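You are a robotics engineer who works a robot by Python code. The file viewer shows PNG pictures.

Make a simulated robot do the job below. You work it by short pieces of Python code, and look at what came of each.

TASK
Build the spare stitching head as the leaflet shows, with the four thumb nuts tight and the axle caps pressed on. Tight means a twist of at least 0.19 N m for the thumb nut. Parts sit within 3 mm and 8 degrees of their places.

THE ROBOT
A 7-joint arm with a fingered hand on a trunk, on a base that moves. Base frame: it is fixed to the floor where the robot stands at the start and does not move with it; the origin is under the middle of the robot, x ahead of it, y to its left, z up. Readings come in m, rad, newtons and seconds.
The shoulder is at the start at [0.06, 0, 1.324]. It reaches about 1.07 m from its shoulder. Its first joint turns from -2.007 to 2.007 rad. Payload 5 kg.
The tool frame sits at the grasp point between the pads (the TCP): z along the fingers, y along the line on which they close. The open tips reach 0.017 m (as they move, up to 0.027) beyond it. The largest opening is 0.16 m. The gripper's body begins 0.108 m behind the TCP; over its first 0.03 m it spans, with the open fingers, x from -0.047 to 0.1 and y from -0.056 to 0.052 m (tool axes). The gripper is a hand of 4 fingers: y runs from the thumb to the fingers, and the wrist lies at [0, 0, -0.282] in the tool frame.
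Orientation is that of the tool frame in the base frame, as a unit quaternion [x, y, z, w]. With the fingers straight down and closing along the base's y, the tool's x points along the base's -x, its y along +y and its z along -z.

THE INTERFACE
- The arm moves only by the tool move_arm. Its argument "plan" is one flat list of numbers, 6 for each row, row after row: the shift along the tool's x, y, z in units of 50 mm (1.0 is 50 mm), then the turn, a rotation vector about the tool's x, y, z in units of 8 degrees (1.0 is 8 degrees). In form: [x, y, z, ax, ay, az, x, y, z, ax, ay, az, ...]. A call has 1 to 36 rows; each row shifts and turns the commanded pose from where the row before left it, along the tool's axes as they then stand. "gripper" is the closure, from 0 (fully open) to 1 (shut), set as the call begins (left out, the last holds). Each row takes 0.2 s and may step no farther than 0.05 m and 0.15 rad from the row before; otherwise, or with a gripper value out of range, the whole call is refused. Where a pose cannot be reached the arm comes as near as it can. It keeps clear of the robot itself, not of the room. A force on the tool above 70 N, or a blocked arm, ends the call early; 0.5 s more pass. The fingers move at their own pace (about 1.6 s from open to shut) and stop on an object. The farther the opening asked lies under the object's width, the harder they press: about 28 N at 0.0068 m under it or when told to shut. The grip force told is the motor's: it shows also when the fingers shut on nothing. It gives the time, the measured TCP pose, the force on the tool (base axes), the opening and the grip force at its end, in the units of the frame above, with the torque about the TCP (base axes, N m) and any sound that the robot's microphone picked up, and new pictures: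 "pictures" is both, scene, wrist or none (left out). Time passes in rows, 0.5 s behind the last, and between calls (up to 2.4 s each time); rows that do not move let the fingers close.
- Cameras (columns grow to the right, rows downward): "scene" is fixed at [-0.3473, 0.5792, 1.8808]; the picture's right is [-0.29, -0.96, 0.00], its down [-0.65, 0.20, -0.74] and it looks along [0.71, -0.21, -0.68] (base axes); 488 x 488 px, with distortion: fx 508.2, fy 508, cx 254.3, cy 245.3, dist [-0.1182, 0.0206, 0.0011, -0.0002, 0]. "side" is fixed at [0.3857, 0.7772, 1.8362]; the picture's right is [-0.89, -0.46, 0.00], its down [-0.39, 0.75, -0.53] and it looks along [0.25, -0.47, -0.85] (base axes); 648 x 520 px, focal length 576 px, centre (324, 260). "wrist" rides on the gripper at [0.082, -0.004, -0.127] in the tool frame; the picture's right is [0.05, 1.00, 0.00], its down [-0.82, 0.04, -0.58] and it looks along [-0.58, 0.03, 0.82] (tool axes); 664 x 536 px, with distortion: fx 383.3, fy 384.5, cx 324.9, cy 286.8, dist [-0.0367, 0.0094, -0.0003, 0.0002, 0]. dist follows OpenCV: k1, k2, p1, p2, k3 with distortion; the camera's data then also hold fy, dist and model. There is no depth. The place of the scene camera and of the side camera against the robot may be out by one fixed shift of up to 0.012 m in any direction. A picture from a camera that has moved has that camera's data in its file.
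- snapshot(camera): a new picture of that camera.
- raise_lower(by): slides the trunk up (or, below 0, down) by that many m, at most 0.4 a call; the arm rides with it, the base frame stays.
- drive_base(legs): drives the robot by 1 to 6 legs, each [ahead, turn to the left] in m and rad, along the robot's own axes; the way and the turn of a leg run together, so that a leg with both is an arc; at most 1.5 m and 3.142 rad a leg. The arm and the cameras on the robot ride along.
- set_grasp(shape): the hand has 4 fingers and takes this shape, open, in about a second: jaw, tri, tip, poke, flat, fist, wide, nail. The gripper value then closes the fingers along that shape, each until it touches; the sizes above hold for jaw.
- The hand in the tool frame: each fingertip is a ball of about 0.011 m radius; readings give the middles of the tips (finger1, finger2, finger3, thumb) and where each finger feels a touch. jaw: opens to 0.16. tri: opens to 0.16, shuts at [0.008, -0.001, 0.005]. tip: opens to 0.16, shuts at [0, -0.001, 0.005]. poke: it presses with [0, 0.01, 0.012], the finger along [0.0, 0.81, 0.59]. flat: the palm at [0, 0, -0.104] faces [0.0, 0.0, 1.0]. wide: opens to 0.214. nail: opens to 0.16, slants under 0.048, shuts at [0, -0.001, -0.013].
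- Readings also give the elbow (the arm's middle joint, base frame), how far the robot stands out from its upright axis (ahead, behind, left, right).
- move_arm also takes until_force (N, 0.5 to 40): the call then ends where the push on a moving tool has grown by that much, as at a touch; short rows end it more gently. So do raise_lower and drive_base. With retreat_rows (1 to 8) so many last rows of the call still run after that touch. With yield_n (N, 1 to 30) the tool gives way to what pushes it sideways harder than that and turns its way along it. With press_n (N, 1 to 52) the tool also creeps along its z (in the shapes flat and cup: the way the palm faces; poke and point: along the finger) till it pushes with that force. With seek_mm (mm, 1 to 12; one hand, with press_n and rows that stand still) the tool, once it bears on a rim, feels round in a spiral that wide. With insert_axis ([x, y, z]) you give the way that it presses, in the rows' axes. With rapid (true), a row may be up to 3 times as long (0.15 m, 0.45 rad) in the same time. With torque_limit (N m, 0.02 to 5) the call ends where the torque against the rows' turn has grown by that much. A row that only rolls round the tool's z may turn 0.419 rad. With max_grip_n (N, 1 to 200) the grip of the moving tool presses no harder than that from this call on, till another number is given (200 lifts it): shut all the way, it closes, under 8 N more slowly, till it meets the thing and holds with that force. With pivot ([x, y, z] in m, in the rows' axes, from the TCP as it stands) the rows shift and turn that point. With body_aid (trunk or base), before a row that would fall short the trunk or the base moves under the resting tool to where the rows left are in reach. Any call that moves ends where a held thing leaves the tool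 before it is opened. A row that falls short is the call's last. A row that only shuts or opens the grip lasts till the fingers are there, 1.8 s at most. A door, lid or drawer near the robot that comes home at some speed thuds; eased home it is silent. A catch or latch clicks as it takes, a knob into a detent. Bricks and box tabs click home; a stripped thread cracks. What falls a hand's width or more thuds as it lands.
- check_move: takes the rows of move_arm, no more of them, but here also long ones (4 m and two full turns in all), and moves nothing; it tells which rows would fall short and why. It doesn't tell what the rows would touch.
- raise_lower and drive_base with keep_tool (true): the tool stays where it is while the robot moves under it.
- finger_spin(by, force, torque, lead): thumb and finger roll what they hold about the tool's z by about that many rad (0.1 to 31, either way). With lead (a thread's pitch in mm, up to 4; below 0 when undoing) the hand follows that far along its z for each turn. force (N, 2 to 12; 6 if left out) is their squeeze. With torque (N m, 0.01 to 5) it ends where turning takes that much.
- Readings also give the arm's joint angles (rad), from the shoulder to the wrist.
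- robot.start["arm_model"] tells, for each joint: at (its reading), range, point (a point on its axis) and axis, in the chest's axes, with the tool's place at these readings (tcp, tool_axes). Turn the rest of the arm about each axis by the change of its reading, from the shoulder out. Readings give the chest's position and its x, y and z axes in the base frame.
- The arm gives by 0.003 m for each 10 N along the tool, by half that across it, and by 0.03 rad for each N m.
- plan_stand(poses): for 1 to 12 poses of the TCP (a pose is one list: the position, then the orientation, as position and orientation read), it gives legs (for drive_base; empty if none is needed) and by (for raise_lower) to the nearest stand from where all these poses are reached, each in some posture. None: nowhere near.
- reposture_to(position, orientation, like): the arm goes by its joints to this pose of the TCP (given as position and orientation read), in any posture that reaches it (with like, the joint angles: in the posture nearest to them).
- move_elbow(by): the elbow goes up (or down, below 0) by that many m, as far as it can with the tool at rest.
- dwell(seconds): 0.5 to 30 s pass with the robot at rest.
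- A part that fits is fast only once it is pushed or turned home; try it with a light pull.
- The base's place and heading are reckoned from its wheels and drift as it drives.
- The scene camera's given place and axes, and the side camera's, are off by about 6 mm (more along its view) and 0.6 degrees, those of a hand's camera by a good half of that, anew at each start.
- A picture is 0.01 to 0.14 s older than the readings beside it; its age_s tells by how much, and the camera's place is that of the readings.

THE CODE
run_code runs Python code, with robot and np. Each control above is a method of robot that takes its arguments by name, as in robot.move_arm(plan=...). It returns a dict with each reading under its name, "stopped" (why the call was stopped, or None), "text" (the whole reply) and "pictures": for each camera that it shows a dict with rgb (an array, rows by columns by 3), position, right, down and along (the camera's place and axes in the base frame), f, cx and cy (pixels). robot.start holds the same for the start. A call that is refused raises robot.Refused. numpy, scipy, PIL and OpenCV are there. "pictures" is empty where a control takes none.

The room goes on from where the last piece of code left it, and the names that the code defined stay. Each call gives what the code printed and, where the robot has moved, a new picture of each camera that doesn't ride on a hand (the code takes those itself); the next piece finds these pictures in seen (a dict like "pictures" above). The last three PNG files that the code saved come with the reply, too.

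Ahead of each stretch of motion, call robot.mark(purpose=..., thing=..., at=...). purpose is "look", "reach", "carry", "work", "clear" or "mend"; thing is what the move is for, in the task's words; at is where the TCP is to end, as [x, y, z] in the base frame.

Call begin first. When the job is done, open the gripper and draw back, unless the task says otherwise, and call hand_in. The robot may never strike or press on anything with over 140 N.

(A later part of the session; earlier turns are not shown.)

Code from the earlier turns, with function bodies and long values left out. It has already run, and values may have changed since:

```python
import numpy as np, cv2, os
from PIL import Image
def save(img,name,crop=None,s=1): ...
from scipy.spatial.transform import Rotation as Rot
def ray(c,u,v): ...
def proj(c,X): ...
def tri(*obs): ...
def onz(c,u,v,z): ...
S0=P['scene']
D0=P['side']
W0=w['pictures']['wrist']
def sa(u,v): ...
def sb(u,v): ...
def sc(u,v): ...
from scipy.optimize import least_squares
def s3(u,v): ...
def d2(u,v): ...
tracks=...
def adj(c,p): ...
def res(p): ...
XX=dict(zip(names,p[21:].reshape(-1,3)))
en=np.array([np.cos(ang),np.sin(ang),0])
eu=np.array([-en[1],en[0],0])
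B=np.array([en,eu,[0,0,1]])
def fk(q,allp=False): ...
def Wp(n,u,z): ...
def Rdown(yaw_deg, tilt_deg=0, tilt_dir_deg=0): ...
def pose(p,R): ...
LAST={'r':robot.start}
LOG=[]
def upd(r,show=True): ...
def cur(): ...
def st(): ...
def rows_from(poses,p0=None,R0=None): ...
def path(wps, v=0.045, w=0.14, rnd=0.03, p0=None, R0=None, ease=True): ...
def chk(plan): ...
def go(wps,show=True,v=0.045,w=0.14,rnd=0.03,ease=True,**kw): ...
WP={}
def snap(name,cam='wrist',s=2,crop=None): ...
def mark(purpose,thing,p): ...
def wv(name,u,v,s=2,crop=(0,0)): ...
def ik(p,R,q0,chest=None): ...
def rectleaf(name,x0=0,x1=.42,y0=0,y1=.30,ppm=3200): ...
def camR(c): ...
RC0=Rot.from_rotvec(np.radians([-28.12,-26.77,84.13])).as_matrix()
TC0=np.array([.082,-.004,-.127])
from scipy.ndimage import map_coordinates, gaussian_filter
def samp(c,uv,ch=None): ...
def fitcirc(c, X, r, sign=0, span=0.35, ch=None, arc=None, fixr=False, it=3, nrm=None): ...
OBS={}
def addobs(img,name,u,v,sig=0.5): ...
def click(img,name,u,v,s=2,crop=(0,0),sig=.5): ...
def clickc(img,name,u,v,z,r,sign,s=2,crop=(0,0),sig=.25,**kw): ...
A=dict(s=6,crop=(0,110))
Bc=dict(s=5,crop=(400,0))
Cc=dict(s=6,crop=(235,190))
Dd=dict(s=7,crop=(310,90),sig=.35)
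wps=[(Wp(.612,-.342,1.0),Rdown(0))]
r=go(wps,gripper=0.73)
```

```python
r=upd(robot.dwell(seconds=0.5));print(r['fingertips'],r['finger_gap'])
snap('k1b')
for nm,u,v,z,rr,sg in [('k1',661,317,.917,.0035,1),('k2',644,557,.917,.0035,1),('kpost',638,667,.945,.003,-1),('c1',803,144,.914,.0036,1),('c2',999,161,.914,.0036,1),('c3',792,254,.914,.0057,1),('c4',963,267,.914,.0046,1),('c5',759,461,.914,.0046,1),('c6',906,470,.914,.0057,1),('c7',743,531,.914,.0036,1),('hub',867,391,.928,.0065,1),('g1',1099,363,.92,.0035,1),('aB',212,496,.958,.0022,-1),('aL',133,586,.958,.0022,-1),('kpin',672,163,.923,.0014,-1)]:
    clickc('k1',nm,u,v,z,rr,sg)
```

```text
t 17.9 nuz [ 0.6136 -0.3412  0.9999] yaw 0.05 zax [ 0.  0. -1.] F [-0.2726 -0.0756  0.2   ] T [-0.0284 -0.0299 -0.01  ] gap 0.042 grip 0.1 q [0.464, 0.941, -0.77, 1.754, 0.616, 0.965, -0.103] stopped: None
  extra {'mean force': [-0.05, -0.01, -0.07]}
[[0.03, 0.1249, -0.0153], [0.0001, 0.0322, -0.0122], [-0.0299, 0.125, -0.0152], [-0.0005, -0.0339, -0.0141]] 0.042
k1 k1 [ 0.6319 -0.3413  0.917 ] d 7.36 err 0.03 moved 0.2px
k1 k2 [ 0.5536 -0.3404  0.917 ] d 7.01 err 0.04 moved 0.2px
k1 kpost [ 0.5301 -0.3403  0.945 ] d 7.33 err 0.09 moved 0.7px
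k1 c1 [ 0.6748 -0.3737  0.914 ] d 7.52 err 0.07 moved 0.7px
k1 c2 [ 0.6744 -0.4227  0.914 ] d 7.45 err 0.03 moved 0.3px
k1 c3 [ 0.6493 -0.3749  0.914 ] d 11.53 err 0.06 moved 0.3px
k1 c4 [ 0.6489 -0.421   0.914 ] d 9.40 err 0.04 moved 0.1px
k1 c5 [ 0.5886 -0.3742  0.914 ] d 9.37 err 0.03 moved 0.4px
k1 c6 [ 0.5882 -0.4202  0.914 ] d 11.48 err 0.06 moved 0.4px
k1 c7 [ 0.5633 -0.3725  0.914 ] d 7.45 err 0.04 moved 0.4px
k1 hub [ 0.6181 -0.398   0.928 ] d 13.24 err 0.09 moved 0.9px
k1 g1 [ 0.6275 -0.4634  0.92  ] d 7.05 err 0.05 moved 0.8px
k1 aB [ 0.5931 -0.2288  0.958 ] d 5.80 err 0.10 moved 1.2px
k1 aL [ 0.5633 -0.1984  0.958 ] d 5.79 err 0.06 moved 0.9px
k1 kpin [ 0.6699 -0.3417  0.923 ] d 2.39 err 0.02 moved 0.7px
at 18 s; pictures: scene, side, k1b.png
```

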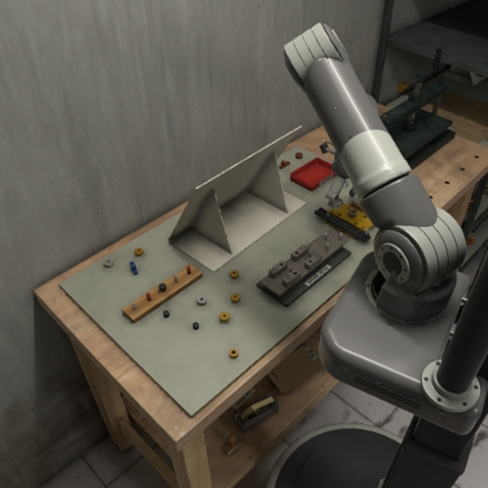

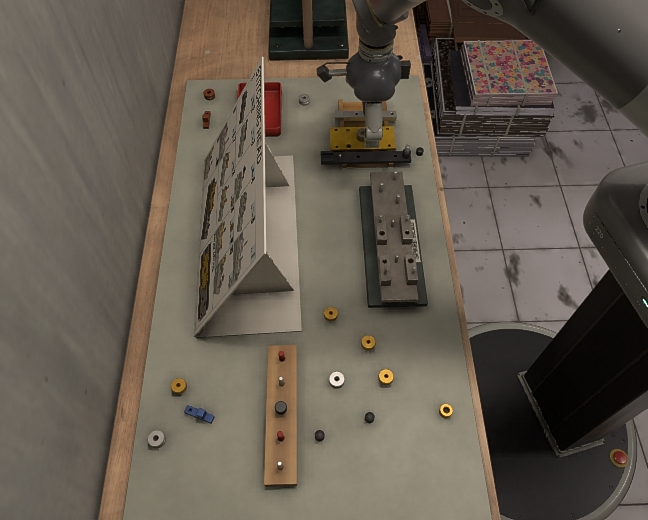

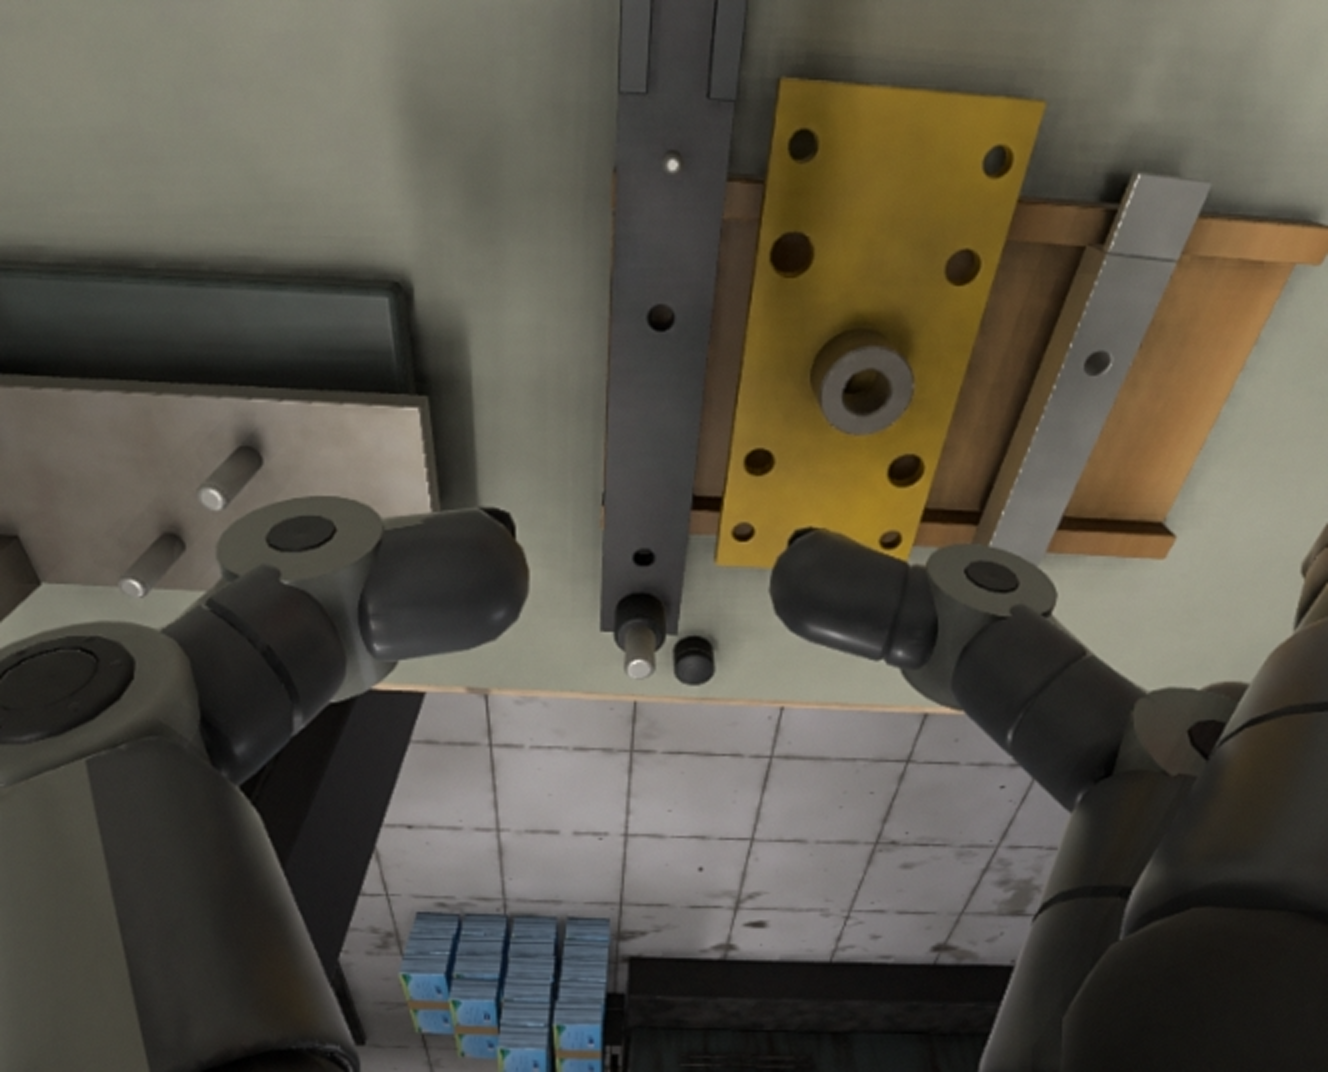

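```python
def nomtool(c):
    R=camR(c)@RC0.T;return c['position']-R@TC0,R
CAL=dict(t=np.zeros(3),r=np.zeros(3))
def mkcam(c,p,R,t,r):
    c=dict(c);Rc=R@Rot.from_rotvec(r).as_matrix()@RC0
    c['position']=p+R@(TC0+t);c['right'],c['down'],c['along']=Rc.T;return c
def toolpose(c):
    p,R=nomtool(c)
    if 'tcp' in c: p=(p+c['tcp'][0])/2
    return p,R
EQZ=[['c1','c2','c3','c4','c5','c6','c7','c8'],['hBL','hBR','hFL','hFR'],['k1','k2'],['g1','g2'],['aB','aL','aR'],['gL','gR'],['sBL','sBR','sFL','sFR'],['n1','n2','n3','n4'],['r1','r2','r3']]
PRI={}
def BA(verbose=True):
    global CAMS,PX
    imgs=sorted({i for o in OBS.values() for i in o});nms=[k for k in OBS if len(OBS[k])>=2 or any(k in g for g in EQZ)]
    X0=[]
    for k in nms:
        if k in PX: X0.append(PX[k])
        elif len(OBS[k])>=2: X0.append(tri(*[(WP[i],o[0],o[1]) for i,o in OBS[k].items()])[0])
        else: X0.append([onz(WP[i],o[0],o[1],.93) for i,o in OBS[k].items()][0])
    X0=np.array(X0);ni=len(imgs)
    base={i:(toolpose(WP[i]) if i not in('D0','S0') else None) for i in imgs}
    by={i:[(j,)+OBS[k][i] for j,k in enumerate(nms) if i in OBS[k]] for i in imgs};by={i:np.array(v).reshape(-1,4) for i,v in by.items()}
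    def cams(p):
        out={}
        for j,i in enumerate(imgs):
            d=p[6+6*j:12+6*j]/1000
            if base[i] is None: out[i]=adj(WP[i],d)
            else: out[i]=mkcam(WP[i],base[i][0]+d[:3],Rot.from_rotvec(d[3:]).as_matrix()@base[i][1],p[:3]/1000,p[3:6]/1000)
        return out
    def f(p):
        cs=cams(p);X=X0+p[6+6*ni:].reshape(-1,3)/1000;r=[p[:3]/2.5,p[3:6]/5]
        for j,i in enumerate(imgs):
            o=by[i]
            if len(o): r.append(((proj(cs[i],X[o[:,0].astype(int)]).reshape(-1,2)-o[:,1:3])/o[:,3:4]).ravel())
            d=p[6+6*j:12+6*j]
            r.append(d/np.array([10]*3+[12]*3 if base[i] is None else [6,6,.8,1.5,1.5,8] if i=='w0' else [.45]*3+[1.]*3))
        for g in EQZ:
            zs=np.array([X[nms.index(k),2] for k in g if k in nms])
            if len(zs)>1: r.append((zs-zs.mean())/.00015)
        for k,(z,s_) in PRI.items():
            if k in nms: r.append([(X[nms.index(k),2]-z)/s_])
        return np.concatenate(r)
    s=least_squares(f,np.zeros(6+6*ni+X0.size),loss='soft_l1',f_scale=1.5)
    p=s.x;CAL['t']=p[:3]/1000;CAL['r']=p[3:6]/1000;CAMS=cams(p)
    PX=dict(zip(nms,X0+p[6+6*ni:].reshape(-1,3)/1000))
    cov=np.linalg.pinv(s.jac.T@s.jac);sd=np.sqrt(np.diag(cov))
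    print('cal',p[:6],'sd',sd[:6],'rms',np.sqrt((s.fun**2).mean()))
    if verbose:
        for j,i in enumerate(imgs): print(i,np.round(p[6+6*j:12+6*j],2))
        for j,k in enumerate(nms):
            e=max(np.linalg.norm(proj(CAMS[i],PX[k])-o[:2]) for i,o in OBS[k].items())
            print(k,B@PX[k],'sdz %.1f'%sd[6+6*ni+3*j+2],len(OBS[k]),'maxerr %.1f'%e)
PX={}
for k,uv in dict(n1=(544,243),n2=(709,138),n3=(870,122),n4=(642,694),r1=(794,310),r2=(746,745)).items():
    clickc('w1',k,*uv,XX[k][2],.0035,1)
    addobs('D0',k,*tracks[k][0][1:],.35);addobs('S0',k,*tracks[k][1][1:],.4)
clickc('l1','n4',222,96,.911,.0035,1);clickc('l1','r1',344,612,.908,.0035,1)
for k,k2 in dict(hub='hub',pin='aR',pin2='aB',pin3='aL',h1='c3',h2='c6',h3='c5',h4='c4',ph='hFR').items(): addobs('S0',k2,*tracks[k][1][1:],.5)
for (c,u,v),i in zip(tracks['r3'],['D0','S0','w0']): addobs(i,'r3',u,v,.4)
for nm,uv in dict(L1=((335,918),'l1'),).items(): pass
# leaflet panel corners seen in both leaflet views
click('l1','P1',884,326);click('l2','P1',357,343);click('l1','P2',914,529);click('l2','P2',309,567);click('l1','P3',669,531);click('l2','P3',48,563)
click('l1','P4',858,169);click('l2','P4',394,178);click('l1','P5',1226,181);click('l2','P5',791,185);click('l1','P6',1096,333);click('l2','P6',583,347)
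BA()
c=WP['k1b'];save(np.clip(c['rgb']*1.8,0,255).astype(np.uint8),'a.png',(160,235,500,345),4)
save(seen['scene']['rgb'],'b.png',(310,130,400,230),10)
```

```text
w1 n1 [0.7022 0.0243 0.9109] d 7.44 err 0.04 moved 0.4px
w1 n2 [0.6393 0.0829 0.9108] d 7.55 err 0.05 moved 0.2px
w1 n3 [0.6139 0.1466 0.9108] d 7.58 err 0.06 moved 0.7px
w1 n4 [0.9616 0.1487 0.9111] d 6.75 err 0.06 moved 0.1px
w1 r1 [0.6975 0.1475 0.9079] d 9.26 err 0.12 moved 0.3px
w1 r2 [0.9907 0.235  0.9076] d 8.01 err 0.16 moved 0.3px
l1 n4 [0.9649 0.1505 0.911 ] d 7.08 err 0.05 moved 0.6px
l1 r1 [0.6984 0.1489 0.908 ] d 9.19 err 0.04 moved 0.7px
cal [ 0.2953 -1.9465  0.6675 -4.0754 -3.0604 -4.9201] sd [0.6323 0.6649 2.4432 1.2621 1.4123 2.2765] rms 0.49101808513285156
D0 [6.38 7.83 3.65 6.38 0.67 0.3 ]
S0 [ 0.73 10.15  7.26  0.49 -6.95  3.09]
h1 [-0.09  0.36 -0.03  0.68 -0.18  0.7 ]
h1n [-0.07  0.33  0.    0.4   0.08  0.55]
k1 [ 0.2  -0.63  0.01 -1.23 -0.09 -1.56]
l1 [-0.06 -0.14 -0.21 -0.36 -0.09 -0.13]
l2 [ 0.01  0.    0.03  0.17 -0.07  0.28]
w0 [ 1.63  3.32 -0.19 -0.17 -0.01  0.87]
w1 [ 0.01 -0.06  0.24  0.24 -0.28 -0.04]
hBL [ 0.6032 -0.0529  0.9562] sdz 2.5 3 maxerr 0.2
hBR [ 0.6028 -0.1146  0.9562] sdz 2.5 3 maxerr 0.0
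hFL [ 0.5565 -0.0525  0.9562] sdz 2.5 3 maxerr 0.1
hFR [ 0.556  -0.1142  0.9562] sdz 2.5 5 maxerr 0.3
gL [ 0.5796 -0.0634  0.9548] sdz 2.6 2 maxerr 0.2
gR [ 0.5791 -0.1432  0.9548] sdz 2.6 2 maxerr 0.1
sBR [ 0.6041 -0.1404  0.9739] sdz 2.6 2 maxerr 0.2
sFR [ 0.5543 -0.1399  0.9739] sdz 2.6 2 maxerr 0.3
sFL [ 0.5552 -0.0266  0.9739] sdz 2.6 2 maxerr 0.2
aB [ 0.5932 -0.2298  0.9583] sdz 2.5 5 maxerr 1.2
aL [ 0.5639 -0.1998  0.9585] sdz 2.5 5 maxerr 0.3
aR [ 0.5636 -0.2593  0.9584] sdz 2.5 4 maxerr 0.5
k1 [ 0.6309 -0.3419  0.9142] sdz 2.6 5 maxerr 0.2
k2 [ 0.5513 -0.3413  0.9142] sdz 2.6 4 maxerr 0.1
kpost [ 0.5285 -0.3411  0.9438] sdz 2.6 4 maxerr 1.0
c1 [ 0.6747 -0.3747  0.9112] sdz 2.6 5 maxerr 0.1
c2 [ 0.6743 -0.4244  0.9112] sdz 2.6 5 maxerr 0.2
c3 [ 0.6488 -0.376   0.9112] sdz 2.6 6 maxerr 0.3
c4 [ 0.6484 -0.4227  0.9112] sdz 2.6 6 maxerr 0.4
c5 [ 0.5871 -0.3755  0.9112] sdz 2.6 6 maxerr 0.1
c7 [ 0.5613 -0.3738  0.9112] sdz 2.6 5 maxerr 0.3
hub [ 0.6178 -0.3989  0.9271] sdz 2.6 5 maxerr 0.4
g1 [ 0.6268 -0.4659  0.9175] sdz 2.6 5 maxerr 0.1
kpin [ 0.6697 -0.3422  0.9209] sdz 2.7 4 maxerr 0.2
c6 [ 0.5868 -0.4223  0.9112] sdz 2.6 5 maxerr 0.4
c8 [ 0.5609 -0.4236  0.9112] sdz 2.6 3 maxerr 0.1
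g2 [ 0.5473 -0.463   0.9175] sdz 2.6 3 maxerr 0.3
sBL [ 0.605  -0.0273  0.9739] sdz 2.6 1 maxerr 0.0
n1 [0.7034 0.0245 0.9094] sdz 2.7 3 maxerr 0.2
n2 [0.6401 0.0828 0.9094] sdz 2.7 3 maxerr 0.1
n3 [0.6144 0.1465 0.9094] sdz 2.7 3 maxerr 0.1
n4 [0.964  0.1507 0.9094] sdz 2.7 4 maxerr 0.6
r1 [0.6979 0.1476 0.9075] sdz 2.7 4 maxerr 0.1
r2 [0.9917 0.2371 0.9075] sdz 2.7 3 maxerr 0.4
r3 [ 0.7431 -0.5323  0.9075] sdz 2.7 3 maxerr 0.3
P1 [ 0.9083 -0.1126  0.9835] sdz 2.8 2 maxerr 0.3
P2 [ 0.8647 -0.1135  1.0575] sdz 2.6 2 maxerr 1.1
P3 [ 0.8624 -0.0334  1.0597] sdz 2.6 2 maxerr 0.5
P4 [ 0.9507 -0.1111  0.9094] sdz 3.0 2 maxerr 0.2
P5 [ 0.9566 -0.2707  0.91  ] sdz 3.1 2 maxerr 0.3
P6 [ 0.9113 -0.1926  0.9854] sdz 2.8 2 maxerr 0.5
at 18 s; pictures: a.png, b.png
```

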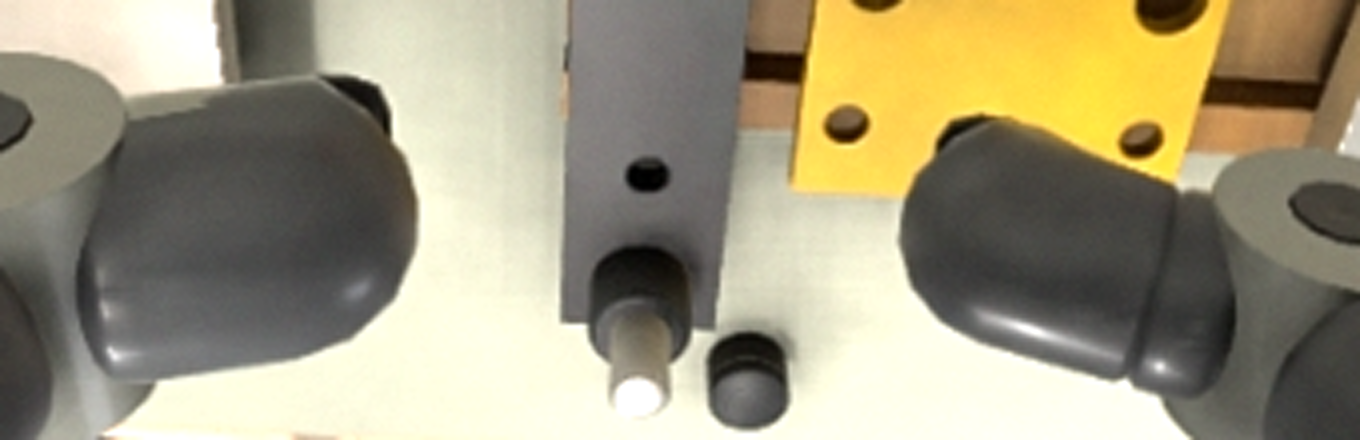

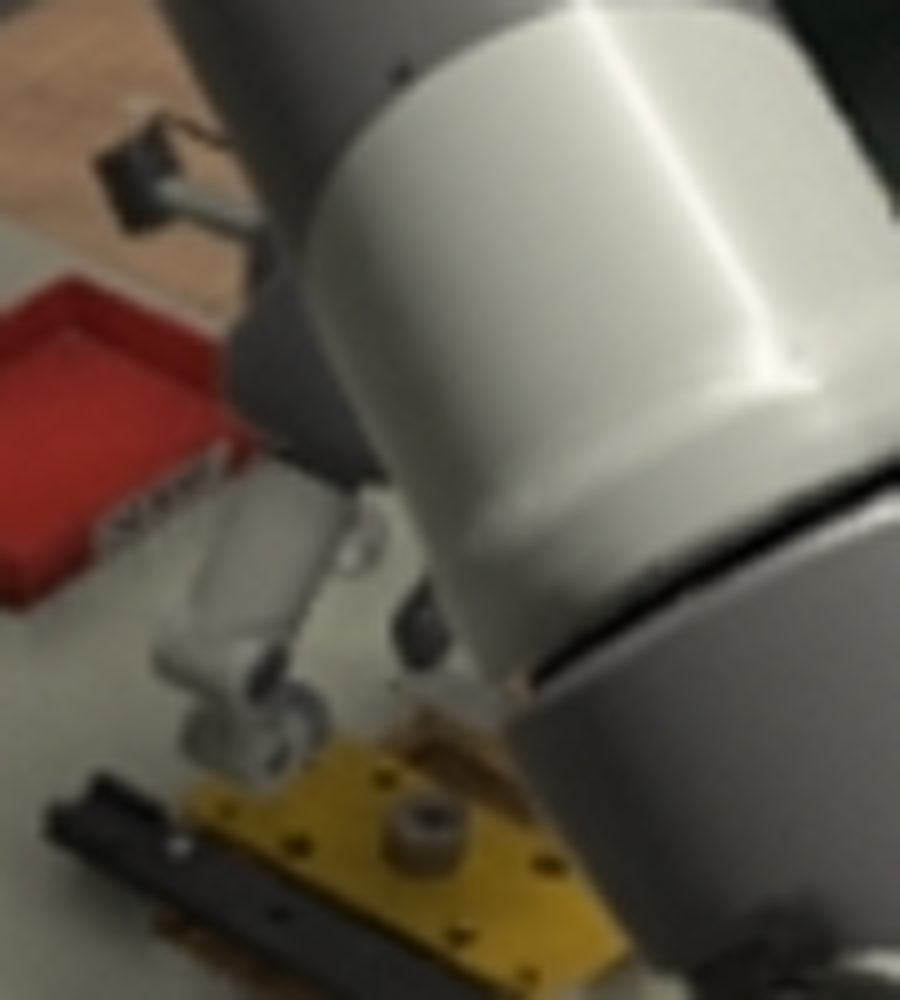

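```python
def toolcam(c): return mkcam(c,np.zeros(3),np.eye(3),CAL['t'],CAL['r'])
def ballsil(tc,C,r,n=90):
    o=tc['position'];d=np.array(C)-o;L=np.linalg.norm(d);d/=L
    a=np.cross(d,[0,1,0]);a/=np.linalg.norm(a);b=np.cross(d,a);t=np.linspace(0,2*np.pi,n,endpoint=False)
    return o+d*(L-r*r/L)+(np.outer(np.cos(t),a)+np.outer(np.sin(t),b))*r*np.sqrt(1-r*r/L/L)
def view(c,crop,s,pts=(),gain=1.0,name=None,gamma=1.0):
    x0,y0,x1,y1=[int(x) for x in crop];x0=max(x0,0);y0=max(y0,0)
    im=cv2.resize((np.clip(c['rgb'][y0:y1,x0:x1]/255*gain,0,1)**gamma*255).astype(np.uint8),None,fx=s,fy=s,interpolation=cv2.INTER_CUBIC)
    for uv,col in pts:
        for u,v in np.atleast_2d(uv): cv2.circle(im,(int(round(((u-x0+.5)*s-.5)*16)),int(round(((v-y0+.5)*s-.5)*16))),20,col,-1,cv2.LINE_AA,4)
    if name: Image.fromarray(im).save(name)
    return im
tc=toolcam(WP['k1b'])
view(WP['k1b'],(160,235,500,345),4,[(proj(tc,ballsil(tc,t,.011)),(255,0,0)) for t in WP['k1b']['tips']]+[(proj(tc,WP['k1b']['tips']),(0,255,0))],1.6,'a.png')
view(WP['h1'],(0,160,664,380),2.2,[(proj(tc,ballsil(tc,t,.011)),(255,0,0)) for t in WP['h1']['tips']]+[(proj(tc,WP['h1']['tips']),(0,255,0))],1.6,'b.png')
```

```text
at 18 s; pictures: a.png, b.png
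```

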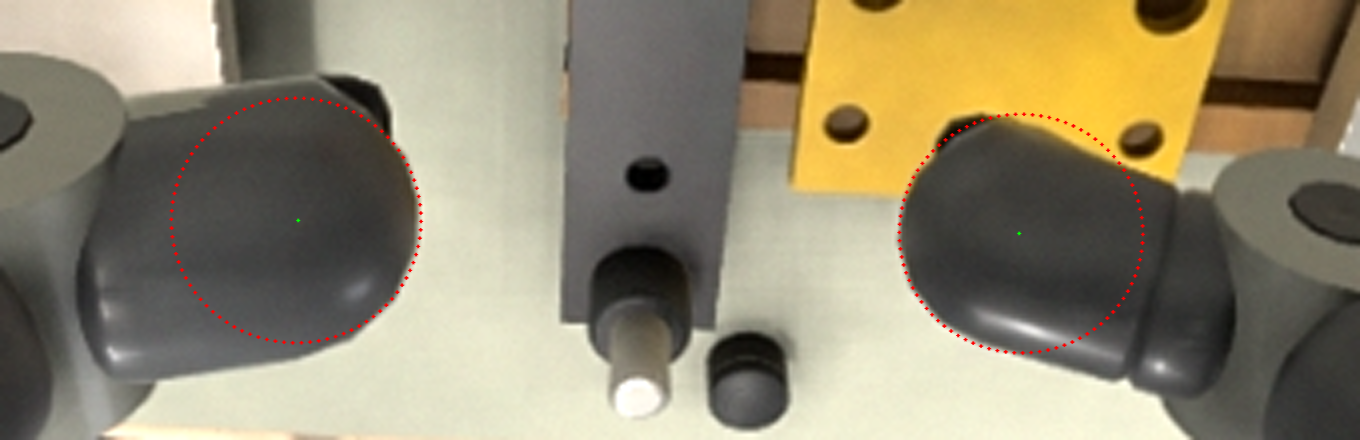

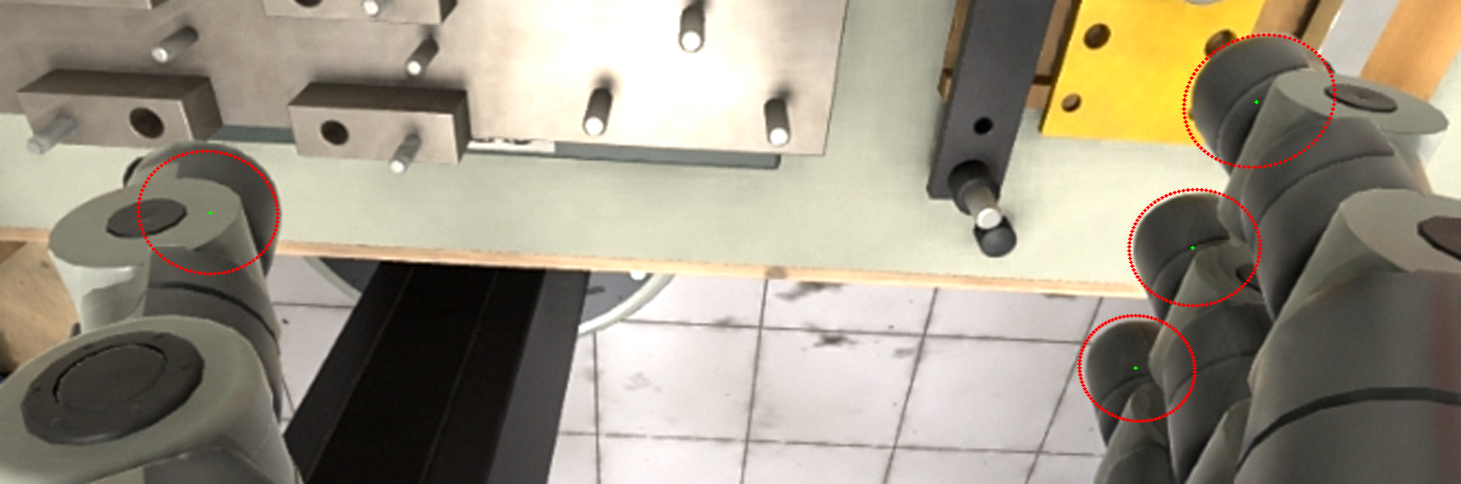

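```python
def cam(name):
    if name in CAMS: return CAMS[name]
    return mkcam(WP[name],*toolpose(WP[name]),CAL['t'],CAL['r'])
def bz(name,u,v,z,s=2,crop=(0,0)): return B@onz(cam(name),crop[0]+(u+.5)/s-.5,crop[1]+(v+.5)/s-.5,z)
print('bar edges',bz('k1',610,330,.9142),bz('k1',711,330,.9142),bz('k1',602,630,.9142),bz('k1',679,634,.9142))
print('cover',bz('k1',780,78,.9112),bz('k1',1046,100,.9112),bz('k1',718,564,.9112))
print('grey',bz('k1',1139,173,.9175),bz('k1',1211,181,.9175),bz('k1',1106,252,.9175),bz('k1',1181,261,.9175))
print('hub r',fitcirc(cam('k1'),PX['hub'],.012,0,span=.2)[1:])
for nm,a,b in [('plate corner',('k1',422,404),('h1',771,294)),('plate corner2',('k1',441,600),('h1',749,459))]:
    print(nm,B@tri((cam(a[0]),a[1]/2-.25,a[2]/2-.25),(cam(b[0]),b[1]/2-.25,b[2]/2-.25))[0])
A=dict(s=6,crop=(0,110))
print('blocks',[bz('h1',u,v,.9562,**A) for u,v in [(361,160),(412,323),(692,173),(726,342),(1184,203),(1204,362),(48,549),(492,573),(788,587),(1234,610),(1251,744)]])
mark('reach','black bar',Wp(.611,-.3416,.918))
r=upd(robot.set_grasp(shape='tip'))
plan=path([(Wp(.6178,-.3455,.965),Rdown(0.4))],v=.007);print(len(plan)//6)
r=upd(robot.move_arm(plan=plan,gripper=0.8));print(r['fingertips'],r['finger_gap'])
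snap('k2')
```

```text
bar edges [ 0.6267 -0.3281  0.9142] [ 0.6283 -0.356   0.9142] [ 0.5192 -0.3281  0.9142] [ 0.5189 -0.3557  0.9142]
cover [ 0.6884 -0.3667  0.9112] [ 0.6882 -0.4319  0.9112] [ 0.548  -0.3668  0.9112]
grey [ 0.6748 -0.4576  0.9175] [ 0.6744 -0.4766  0.9175] [ 0.6561 -0.4566  0.9175] [ 0.6553 -0.4775  0.9175]
hub r (np.float64(0.012337838378723227), 0.11344478670263108)
plate corner [ 0.6099 -0.2788  0.9325]
plate corner2 [ 0.5477 -0.2786  0.9373]
blocks [array([ 0.6121, -0.0664,  0.9562]), array([ 0.5947, -0.0663,  0.9562]), array([ 0.6123, -0.1019,  0.9562]), array([ 0.5942, -0.1011,  0.9562]), array([ 0.6116, -0.1542,  0.9562]), array([ 0.5944, -0.1541,  0.9562]), array([ 0.5657, -0.0138,  0.9562]), array([ 0.5651, -0.0663,  0.9562]), array([ 0.5651, -0.1013,  0.9562]), array([ 0.5648, -0.1539,  0.9562]), array([ 0.5471, -0.1539,  0.9562])]
t 18.8 nuz [ 0.6136 -0.3413  0.9999] yaw 0.05 zax [ 0.  0. -1.] F [-0.1443 -1.0673 -0.5   ] T [ 0.0223 -0.0011 -0.01  ] gap 0.1592 grip 0.0 q [0.464, 0.941, -0.77, 1.754, 0.616, 0.965, -0.103] stopped: None
7
t 20.7 nuz [ 0.6156 -0.3468  0.9638] yaw 0.05 zax [ 0.0005  0.0019 -1.    ] F [ 0.4615 -0.6058 -0.7   ] T [ 0.    0.   -0.01] gap 0.0561 grip 0.0 q [0.501, 1.007, -0.728, 1.716, 0.667, 0.925, -0.11] stopped: None
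  extra {"joints allow a turn about the tool's z of": [3.665, -4.189]}
[[0.03, 0.1249, -0.0153], [0.0001, 0.0302, 0.0059], [-0.0299, 0.125, -0.0152], [-0.0002, -0.0494, 0.0043]] 0.0561
at 21 s; pictures: scene, side, k2.png
```

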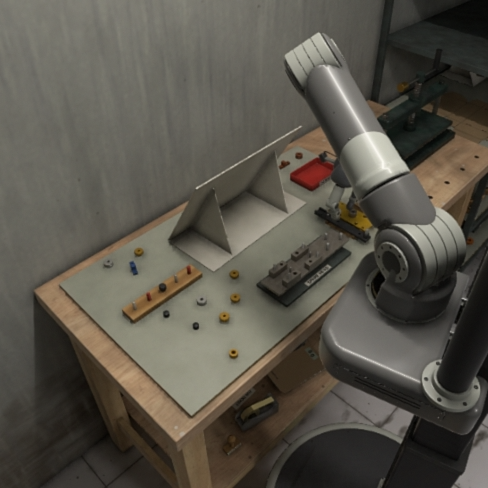

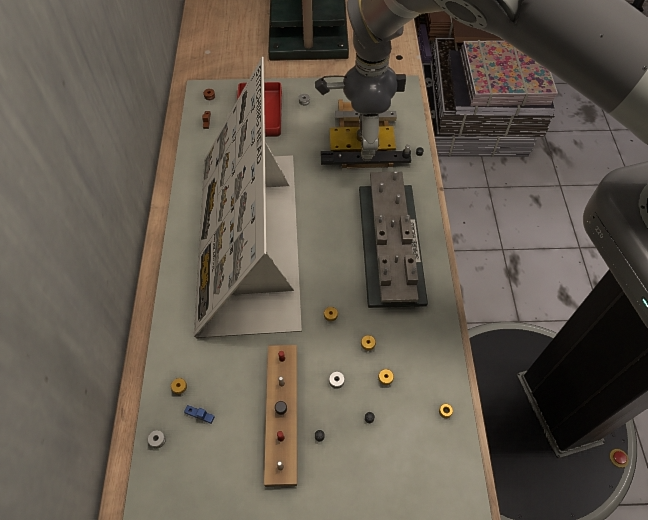

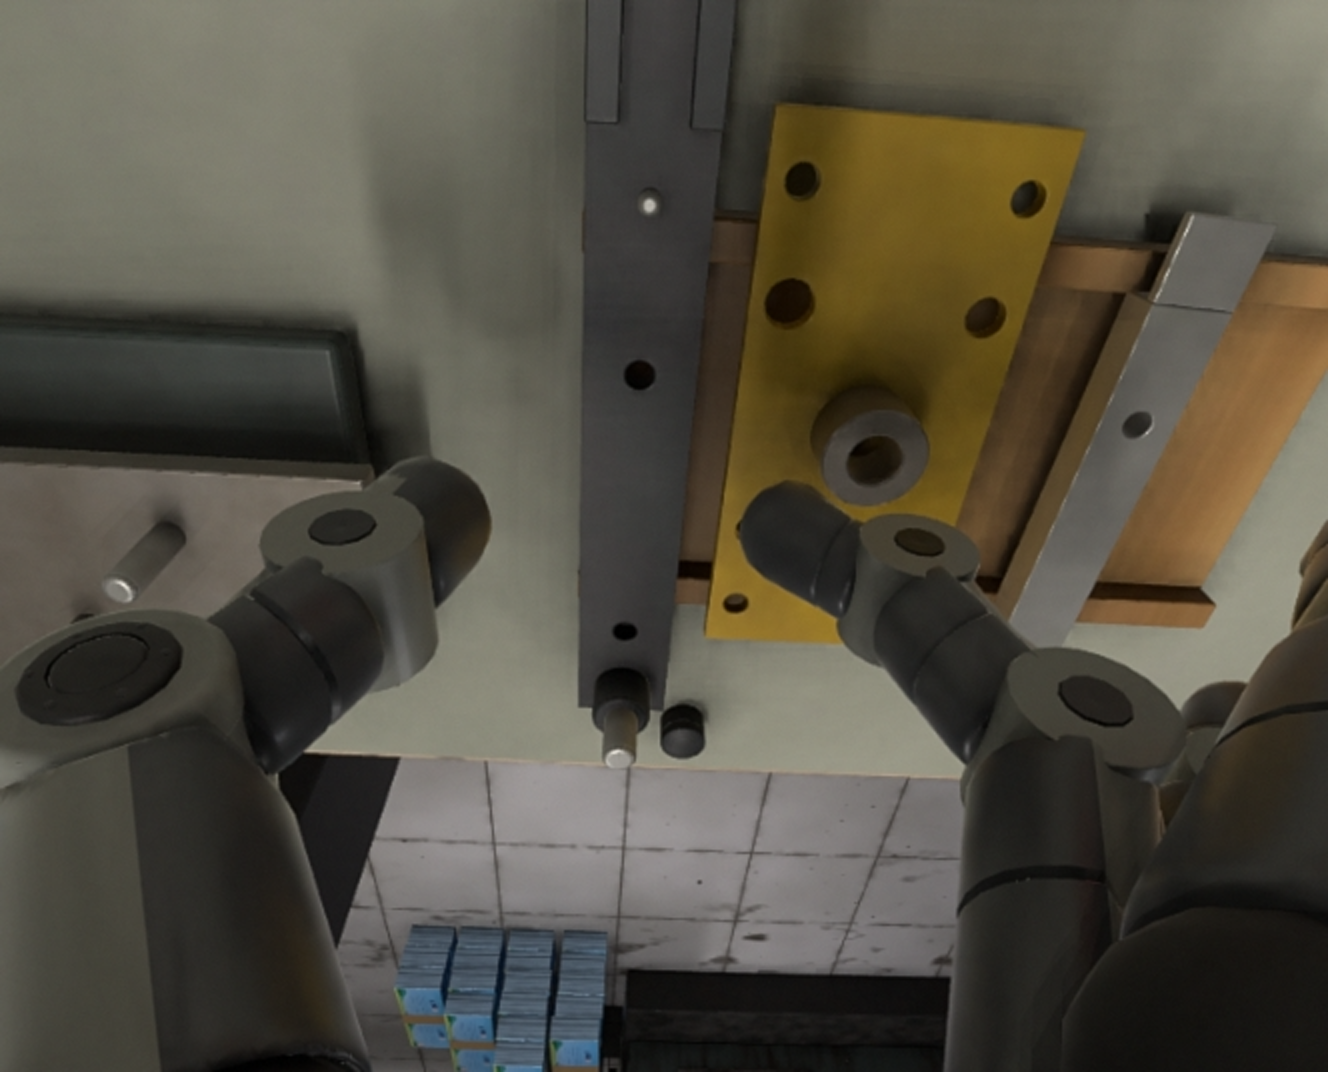

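```python
c=snap('k2b');tc=toolcam(c)
def onx(u,v,x,s=2):
    o,d=ray(tc,(u+.5)/s-.5,(v+.5)/s-.5);return o+d*(x-o[0])/d[0]
print('tip: finger DIP',onx(918,542,.0115),'PIP',onx(1096,700,.013),'thumb DIP',onx(342,527,.013),'PIP',onx(98,664,.015))
print('nail: finger DIP',onx(991,577,.0115),'thumb DIP',onx(300,534,.013))
def auto(img,items,zc=None):
    c=cam(img)
    for nm in items:
        r,sg=FEAT[nm];X=PX[nm]
        uv=proj(c,X)
        if not(8<uv[0]<656 and 8<uv[1]<528): continue
        X2,r2,e=fitcirc(c,X,r,sg)
        ok=e<.11 and abs(r2/r-1)<.25
        print(img,nm,'d nu',(B@(X2-X))[:2]*1000,'dia %.2f err %.2f'%(r2*2000,e),'' if ok else 'REJECT')
        if ok: addobs(img,nm,*proj(c,X2),.25 if sg>0 else .45)
FEAT={k:(r,1) for k,r in dict(k1=.0036,k2=.0036,c1=.0037,c2=.0037,c7=.0037,c8=.0037,c3=.0057,c6=.0057,c4=.0047,c5=.0047,hub=.0066,g1=.0035,g2=.0035,hBL=.0044,hFR=.0044,hBR=.0054,hFL=.0054).items()}
FEAT.update({k:(r,-1) for k,r in dict(gL=.002,gR=.002,sBL=.002,sBR=.002,sFL=.002,sFR=.002,aB=.0026,aL=.0026,aR=.0026,kpost=.0038,kpin=.0013).items()})
auto('k2',['k1','k2','c1','c2','c3','c4','c7','hub','g1','aB','kpin','kpost'])
BA(False)
def toolof(name):
    c=cam(name);R=camR(c)@RC0.T@Rot.from_rotvec(CAL['r']).as_matrix().T;return c['position']-R@(TC0+CAL['t']),R
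def yawof(R): x=B@R[:,0];return np.degrees(np.arctan2(x[1],x[0]))
for k in ['h1','h1n','k1','k2']:
    p,R=toolof(k);p2,R2=nomtool(WP[k]);print(k,B@p,yawof(R),'|cam',B@p2,yawof(R2),'|read',B@WP[k]['tcp'][0])
print(robot.check_move(plan=[0]*6)['text'])
```

```text
tip: finger DIP [ 0.0115  0.0456 -0.0136] PIP [ 0.013   0.058  -0.0536] thumb DIP [ 0.013  -0.0527 -0.0193] PIP [ 0.015  -0.071  -0.0561]
nail: finger DIP [ 0.0115  0.0552 -0.0235] thumb DIP [ 0.013  -0.0586 -0.0219]
k2 k1 d nu [-0.2477  0.3327] dia 7.38 err 0.04 
k2 k2 d nu [0.2012 0.3733] dia 7.12 err 0.06 
k2 c1 d nu [-0.4618  0.4988] dia 7.53 err 0.05 
k2 c2 d nu [-0.4452  0.7576] dia 7.53 err 0.03 
k2 c3 d nu [-0.3693  0.5252] dia 11.68 err 0.06 
k2 c4 d nu [-0.3082  0.8058] dia 9.54 err 0.03 
k2 c7 d nu [0.2446 0.5286] dia 7.41 err 0.03 
k2 hub d nu [-0.0507  0.6909] dia 12.91 err 0.09 
k2 g1 d nu [-0.2259  1.061 ] dia 7.08 err 0.03 
k2 aB d nu [-0.1511 -0.1419] dia 5.91 err 0.10 
k2 kpin d nu [-0.4578  0.3423] dia 2.43 err 0.02 
k2 kpost d nu [0.5946 0.3275] dia 7.69 err 0.09 
cal [ 0.3057 -1.7165  0.7055 -3.868  -3.0385 -4.3002] sd [0.6256 0.6483 2.45   1.2161 1.337  2.1657] rms 0.4907911834298267
h1 [ 0.6002 -0.2376  1.0811] 0.07236202542338827 |cam [ 0.6001 -0.2379  1.0814] 0.032506125252544586 |read [ 0.6003 -0.2382  1.081 ]
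h1n [ 0.6004 -0.2379  1.0811] 0.02793287955456898 |cam [ 0.6004 -0.2381  1.0814] -0.002749359099986295 |read [ 0.6005 -0.2385  1.081 ]
k1 [ 0.6127 -0.3408  0.9994] 0.08743005696153242 |cam [ 0.6125 -0.3397  0.9991] 0.17883604825035973 |read [ 0.6134 -0.3407  1.    ]
k2 [ 0.6161 -0.3462  0.9649] 0.048575808883015194 |cam [ 0.6158 -0.345   0.9648] 0.046666055689694154 |read [ 0.6156 -0.3468  0.9638]
every row is in reach
fingertips at the last pose, as now bent (base frame): [[0.796, -0.092, 0.979], [0.721, -0.02, 0.958], [0.744, -0.121, 0.979], [0.691, 0.032, 0.961]]
at 21 s; pictures: scene, side, k2b.png
```

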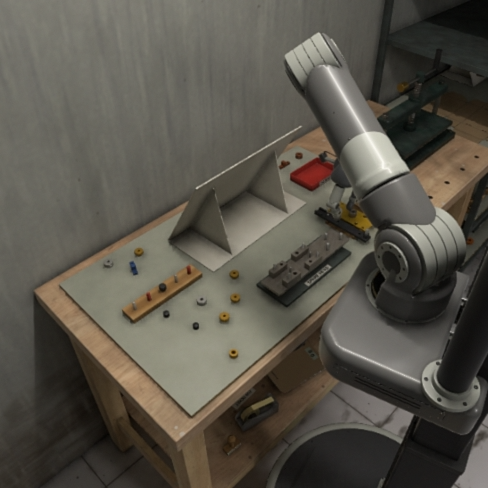

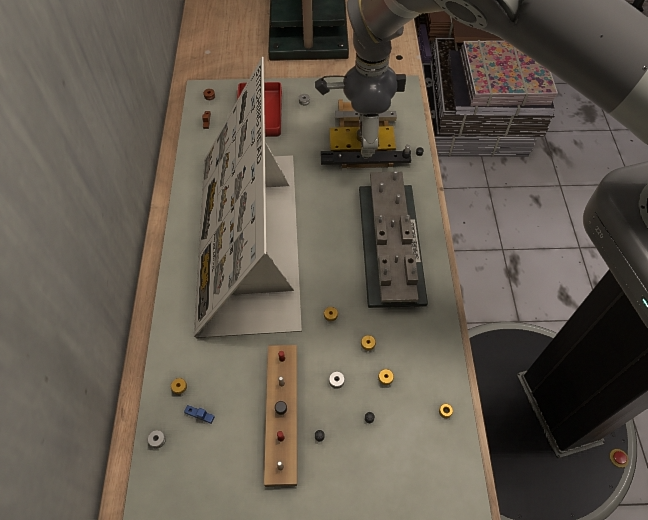

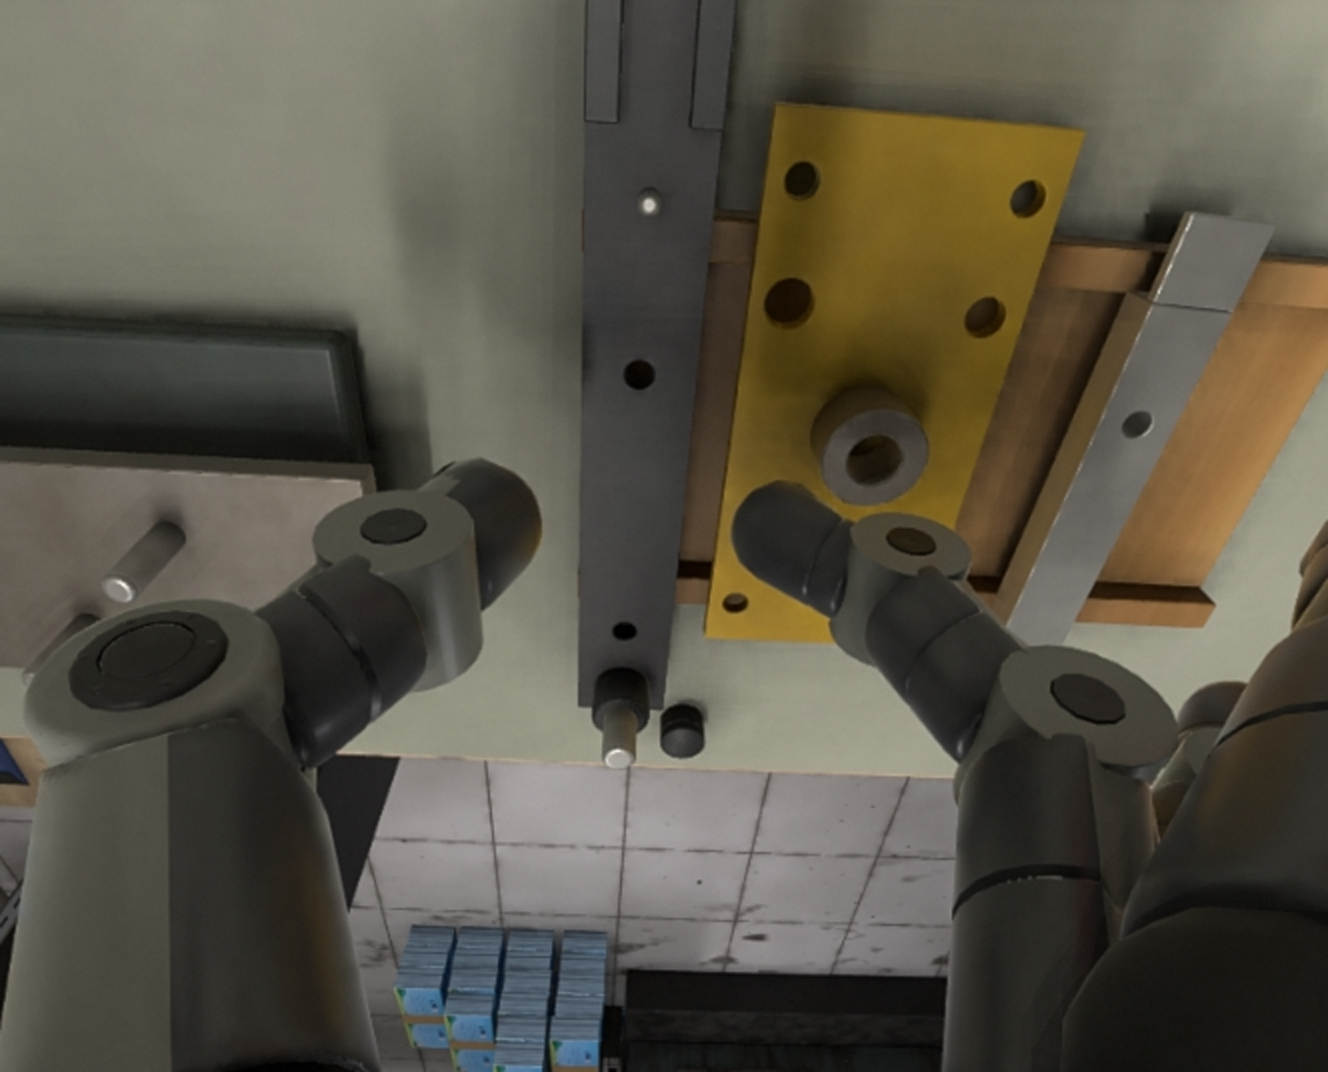

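```python
CMD={'p':Wp(.6160,-.3459,.9651),'R':Rdown(0.3)}
def meas():
    r=LAST['r'];return np.array(r['position'],float),Rot.from_quat(r['orientation']).as_matrix()
def cur(): return CMD['p'].copy(),CMD['R'].copy()
def st():
    r=LAST['r'];p,R=meas();z=B@R[:,2]
    print('t',r['clock'],'nuz',B@p,'yaw %.2f'%yawof(R),'cmd-meas',np.round(B@(CMD['p']-p)*1000,1),'%.2f'%(yawof(CMD['R'])-yawof(R)),'zax',z[:2],'F',np.round(B@np.array(r['ft_force']),1),'T',np.round(B@np.array(r['ft_torque']),2),'gap',r['finger_gap'],'grip',r['gripper_force'],'stopped:',r['stopped'])
    known={'stopped','text','clock','position','orientation','ft_force','ft_torque','finger_gap','gripper_force','shape','fingertips','joint angles','elbow','trunk travel left (down, up)','robot x, y, heading','stands out','chest position','chest axes','pictures','arm_model',"joints allow a turn about the tool's z of"}
    ex={k:v for k,v in r.items() if k not in known}
    print('   tips',r['fingertips'][1],r['fingertips'][3],'q',r['joint angles'],ex if ex else '')
def blend(k,kr=None):
    kr=k if kr is None else kr
    p,R=meas();CMD['p']=CMD['p']+k*(p-CMD['p']);CMD['R']=CMD['R']@Rot.from_rotvec(kr*Rot.from_matrix(CMD['R'].T@R).as_rotvec()).as_matrix()
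def mv(plan,show=True,k=.25,**kw):
    r=robot.move_arm(plan=[float(x) for x in plan],**kw);LAST['r']=r
    p,R=cur()
    for row in np.array(plan,float).reshape(-1,6):
        p=p+R@row[:3]*.05;R=R@Rot.from_rotvec(row[3:]*np.radians(8)).as_matrix()
    CMD['p'],CMD['R']=p,R
    if show: st()
    if r['stopped'] or 'press_n' in kw or 'yield_n' in kw: blend(1,.5)
    elif np.abs(plan).sum()>0: blend(k)
    LOG.append(r['text']);return r
def go(wps,show=True,v=0.045,w=0.14,rnd=0.03,ease=True,hold=0,k=.25,**kw):
    plan=path(wps,v=v,w=w,rnd=rnd,ease=ease)+[0.]*6*hold
    while len(plan)>216:
        r=mv(plan[:216],False,k=0,**kw);plan=plan[216:]
        if r['stopped']: st();return r
    return mv(plan,show,k=k,**kw)
def snap(name,cam='wrist',s=2,crop=None):
    c=robot.snapshot(camera=cam)['pictures'][cam];c=dict(c);c['tcp']=meas();c['cmd']=cur();c['tips']=LAST['r']['fingertips'];WP[name]=c
    CAMS.pop(name,None)
    if s: save(c['rgb'],name+'.png',crop,s)
    return c
R0_=Rdown(0.4)
mark('work','cover, eased aside to free the black bar',Wp(.6178,-.360,.934))
r=go([(Wp(.6178,-.343,.934),R0_),(Wp(.6178,-.360,.934),R0_)],v=.008,rnd=.003)
snap('k3')
```

```text
t 23.3 nuz [ 0.6186 -0.3609  0.9344] yaw 0.41 cmd-meas [-0.8  0.9 -0.4] -0.01 zax [0.0005 0.0019] F [-0.9  2.6  1.5] T [-0.   -0.02 -0.03] gap 0.0307 grip 0.0 stopped: None
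   tips [0.0003, 0.0243, 0.0065] [-0.0003, -0.0277, 0.0039] q [0.541, 1.079, -0.705, 1.66, 0.709, 0.909, -0.136] {'touch': [None, [-0.0017, 0.0349, 0.0091], None, None]}
at 23 s; pictures: scene, side, k3.png
```

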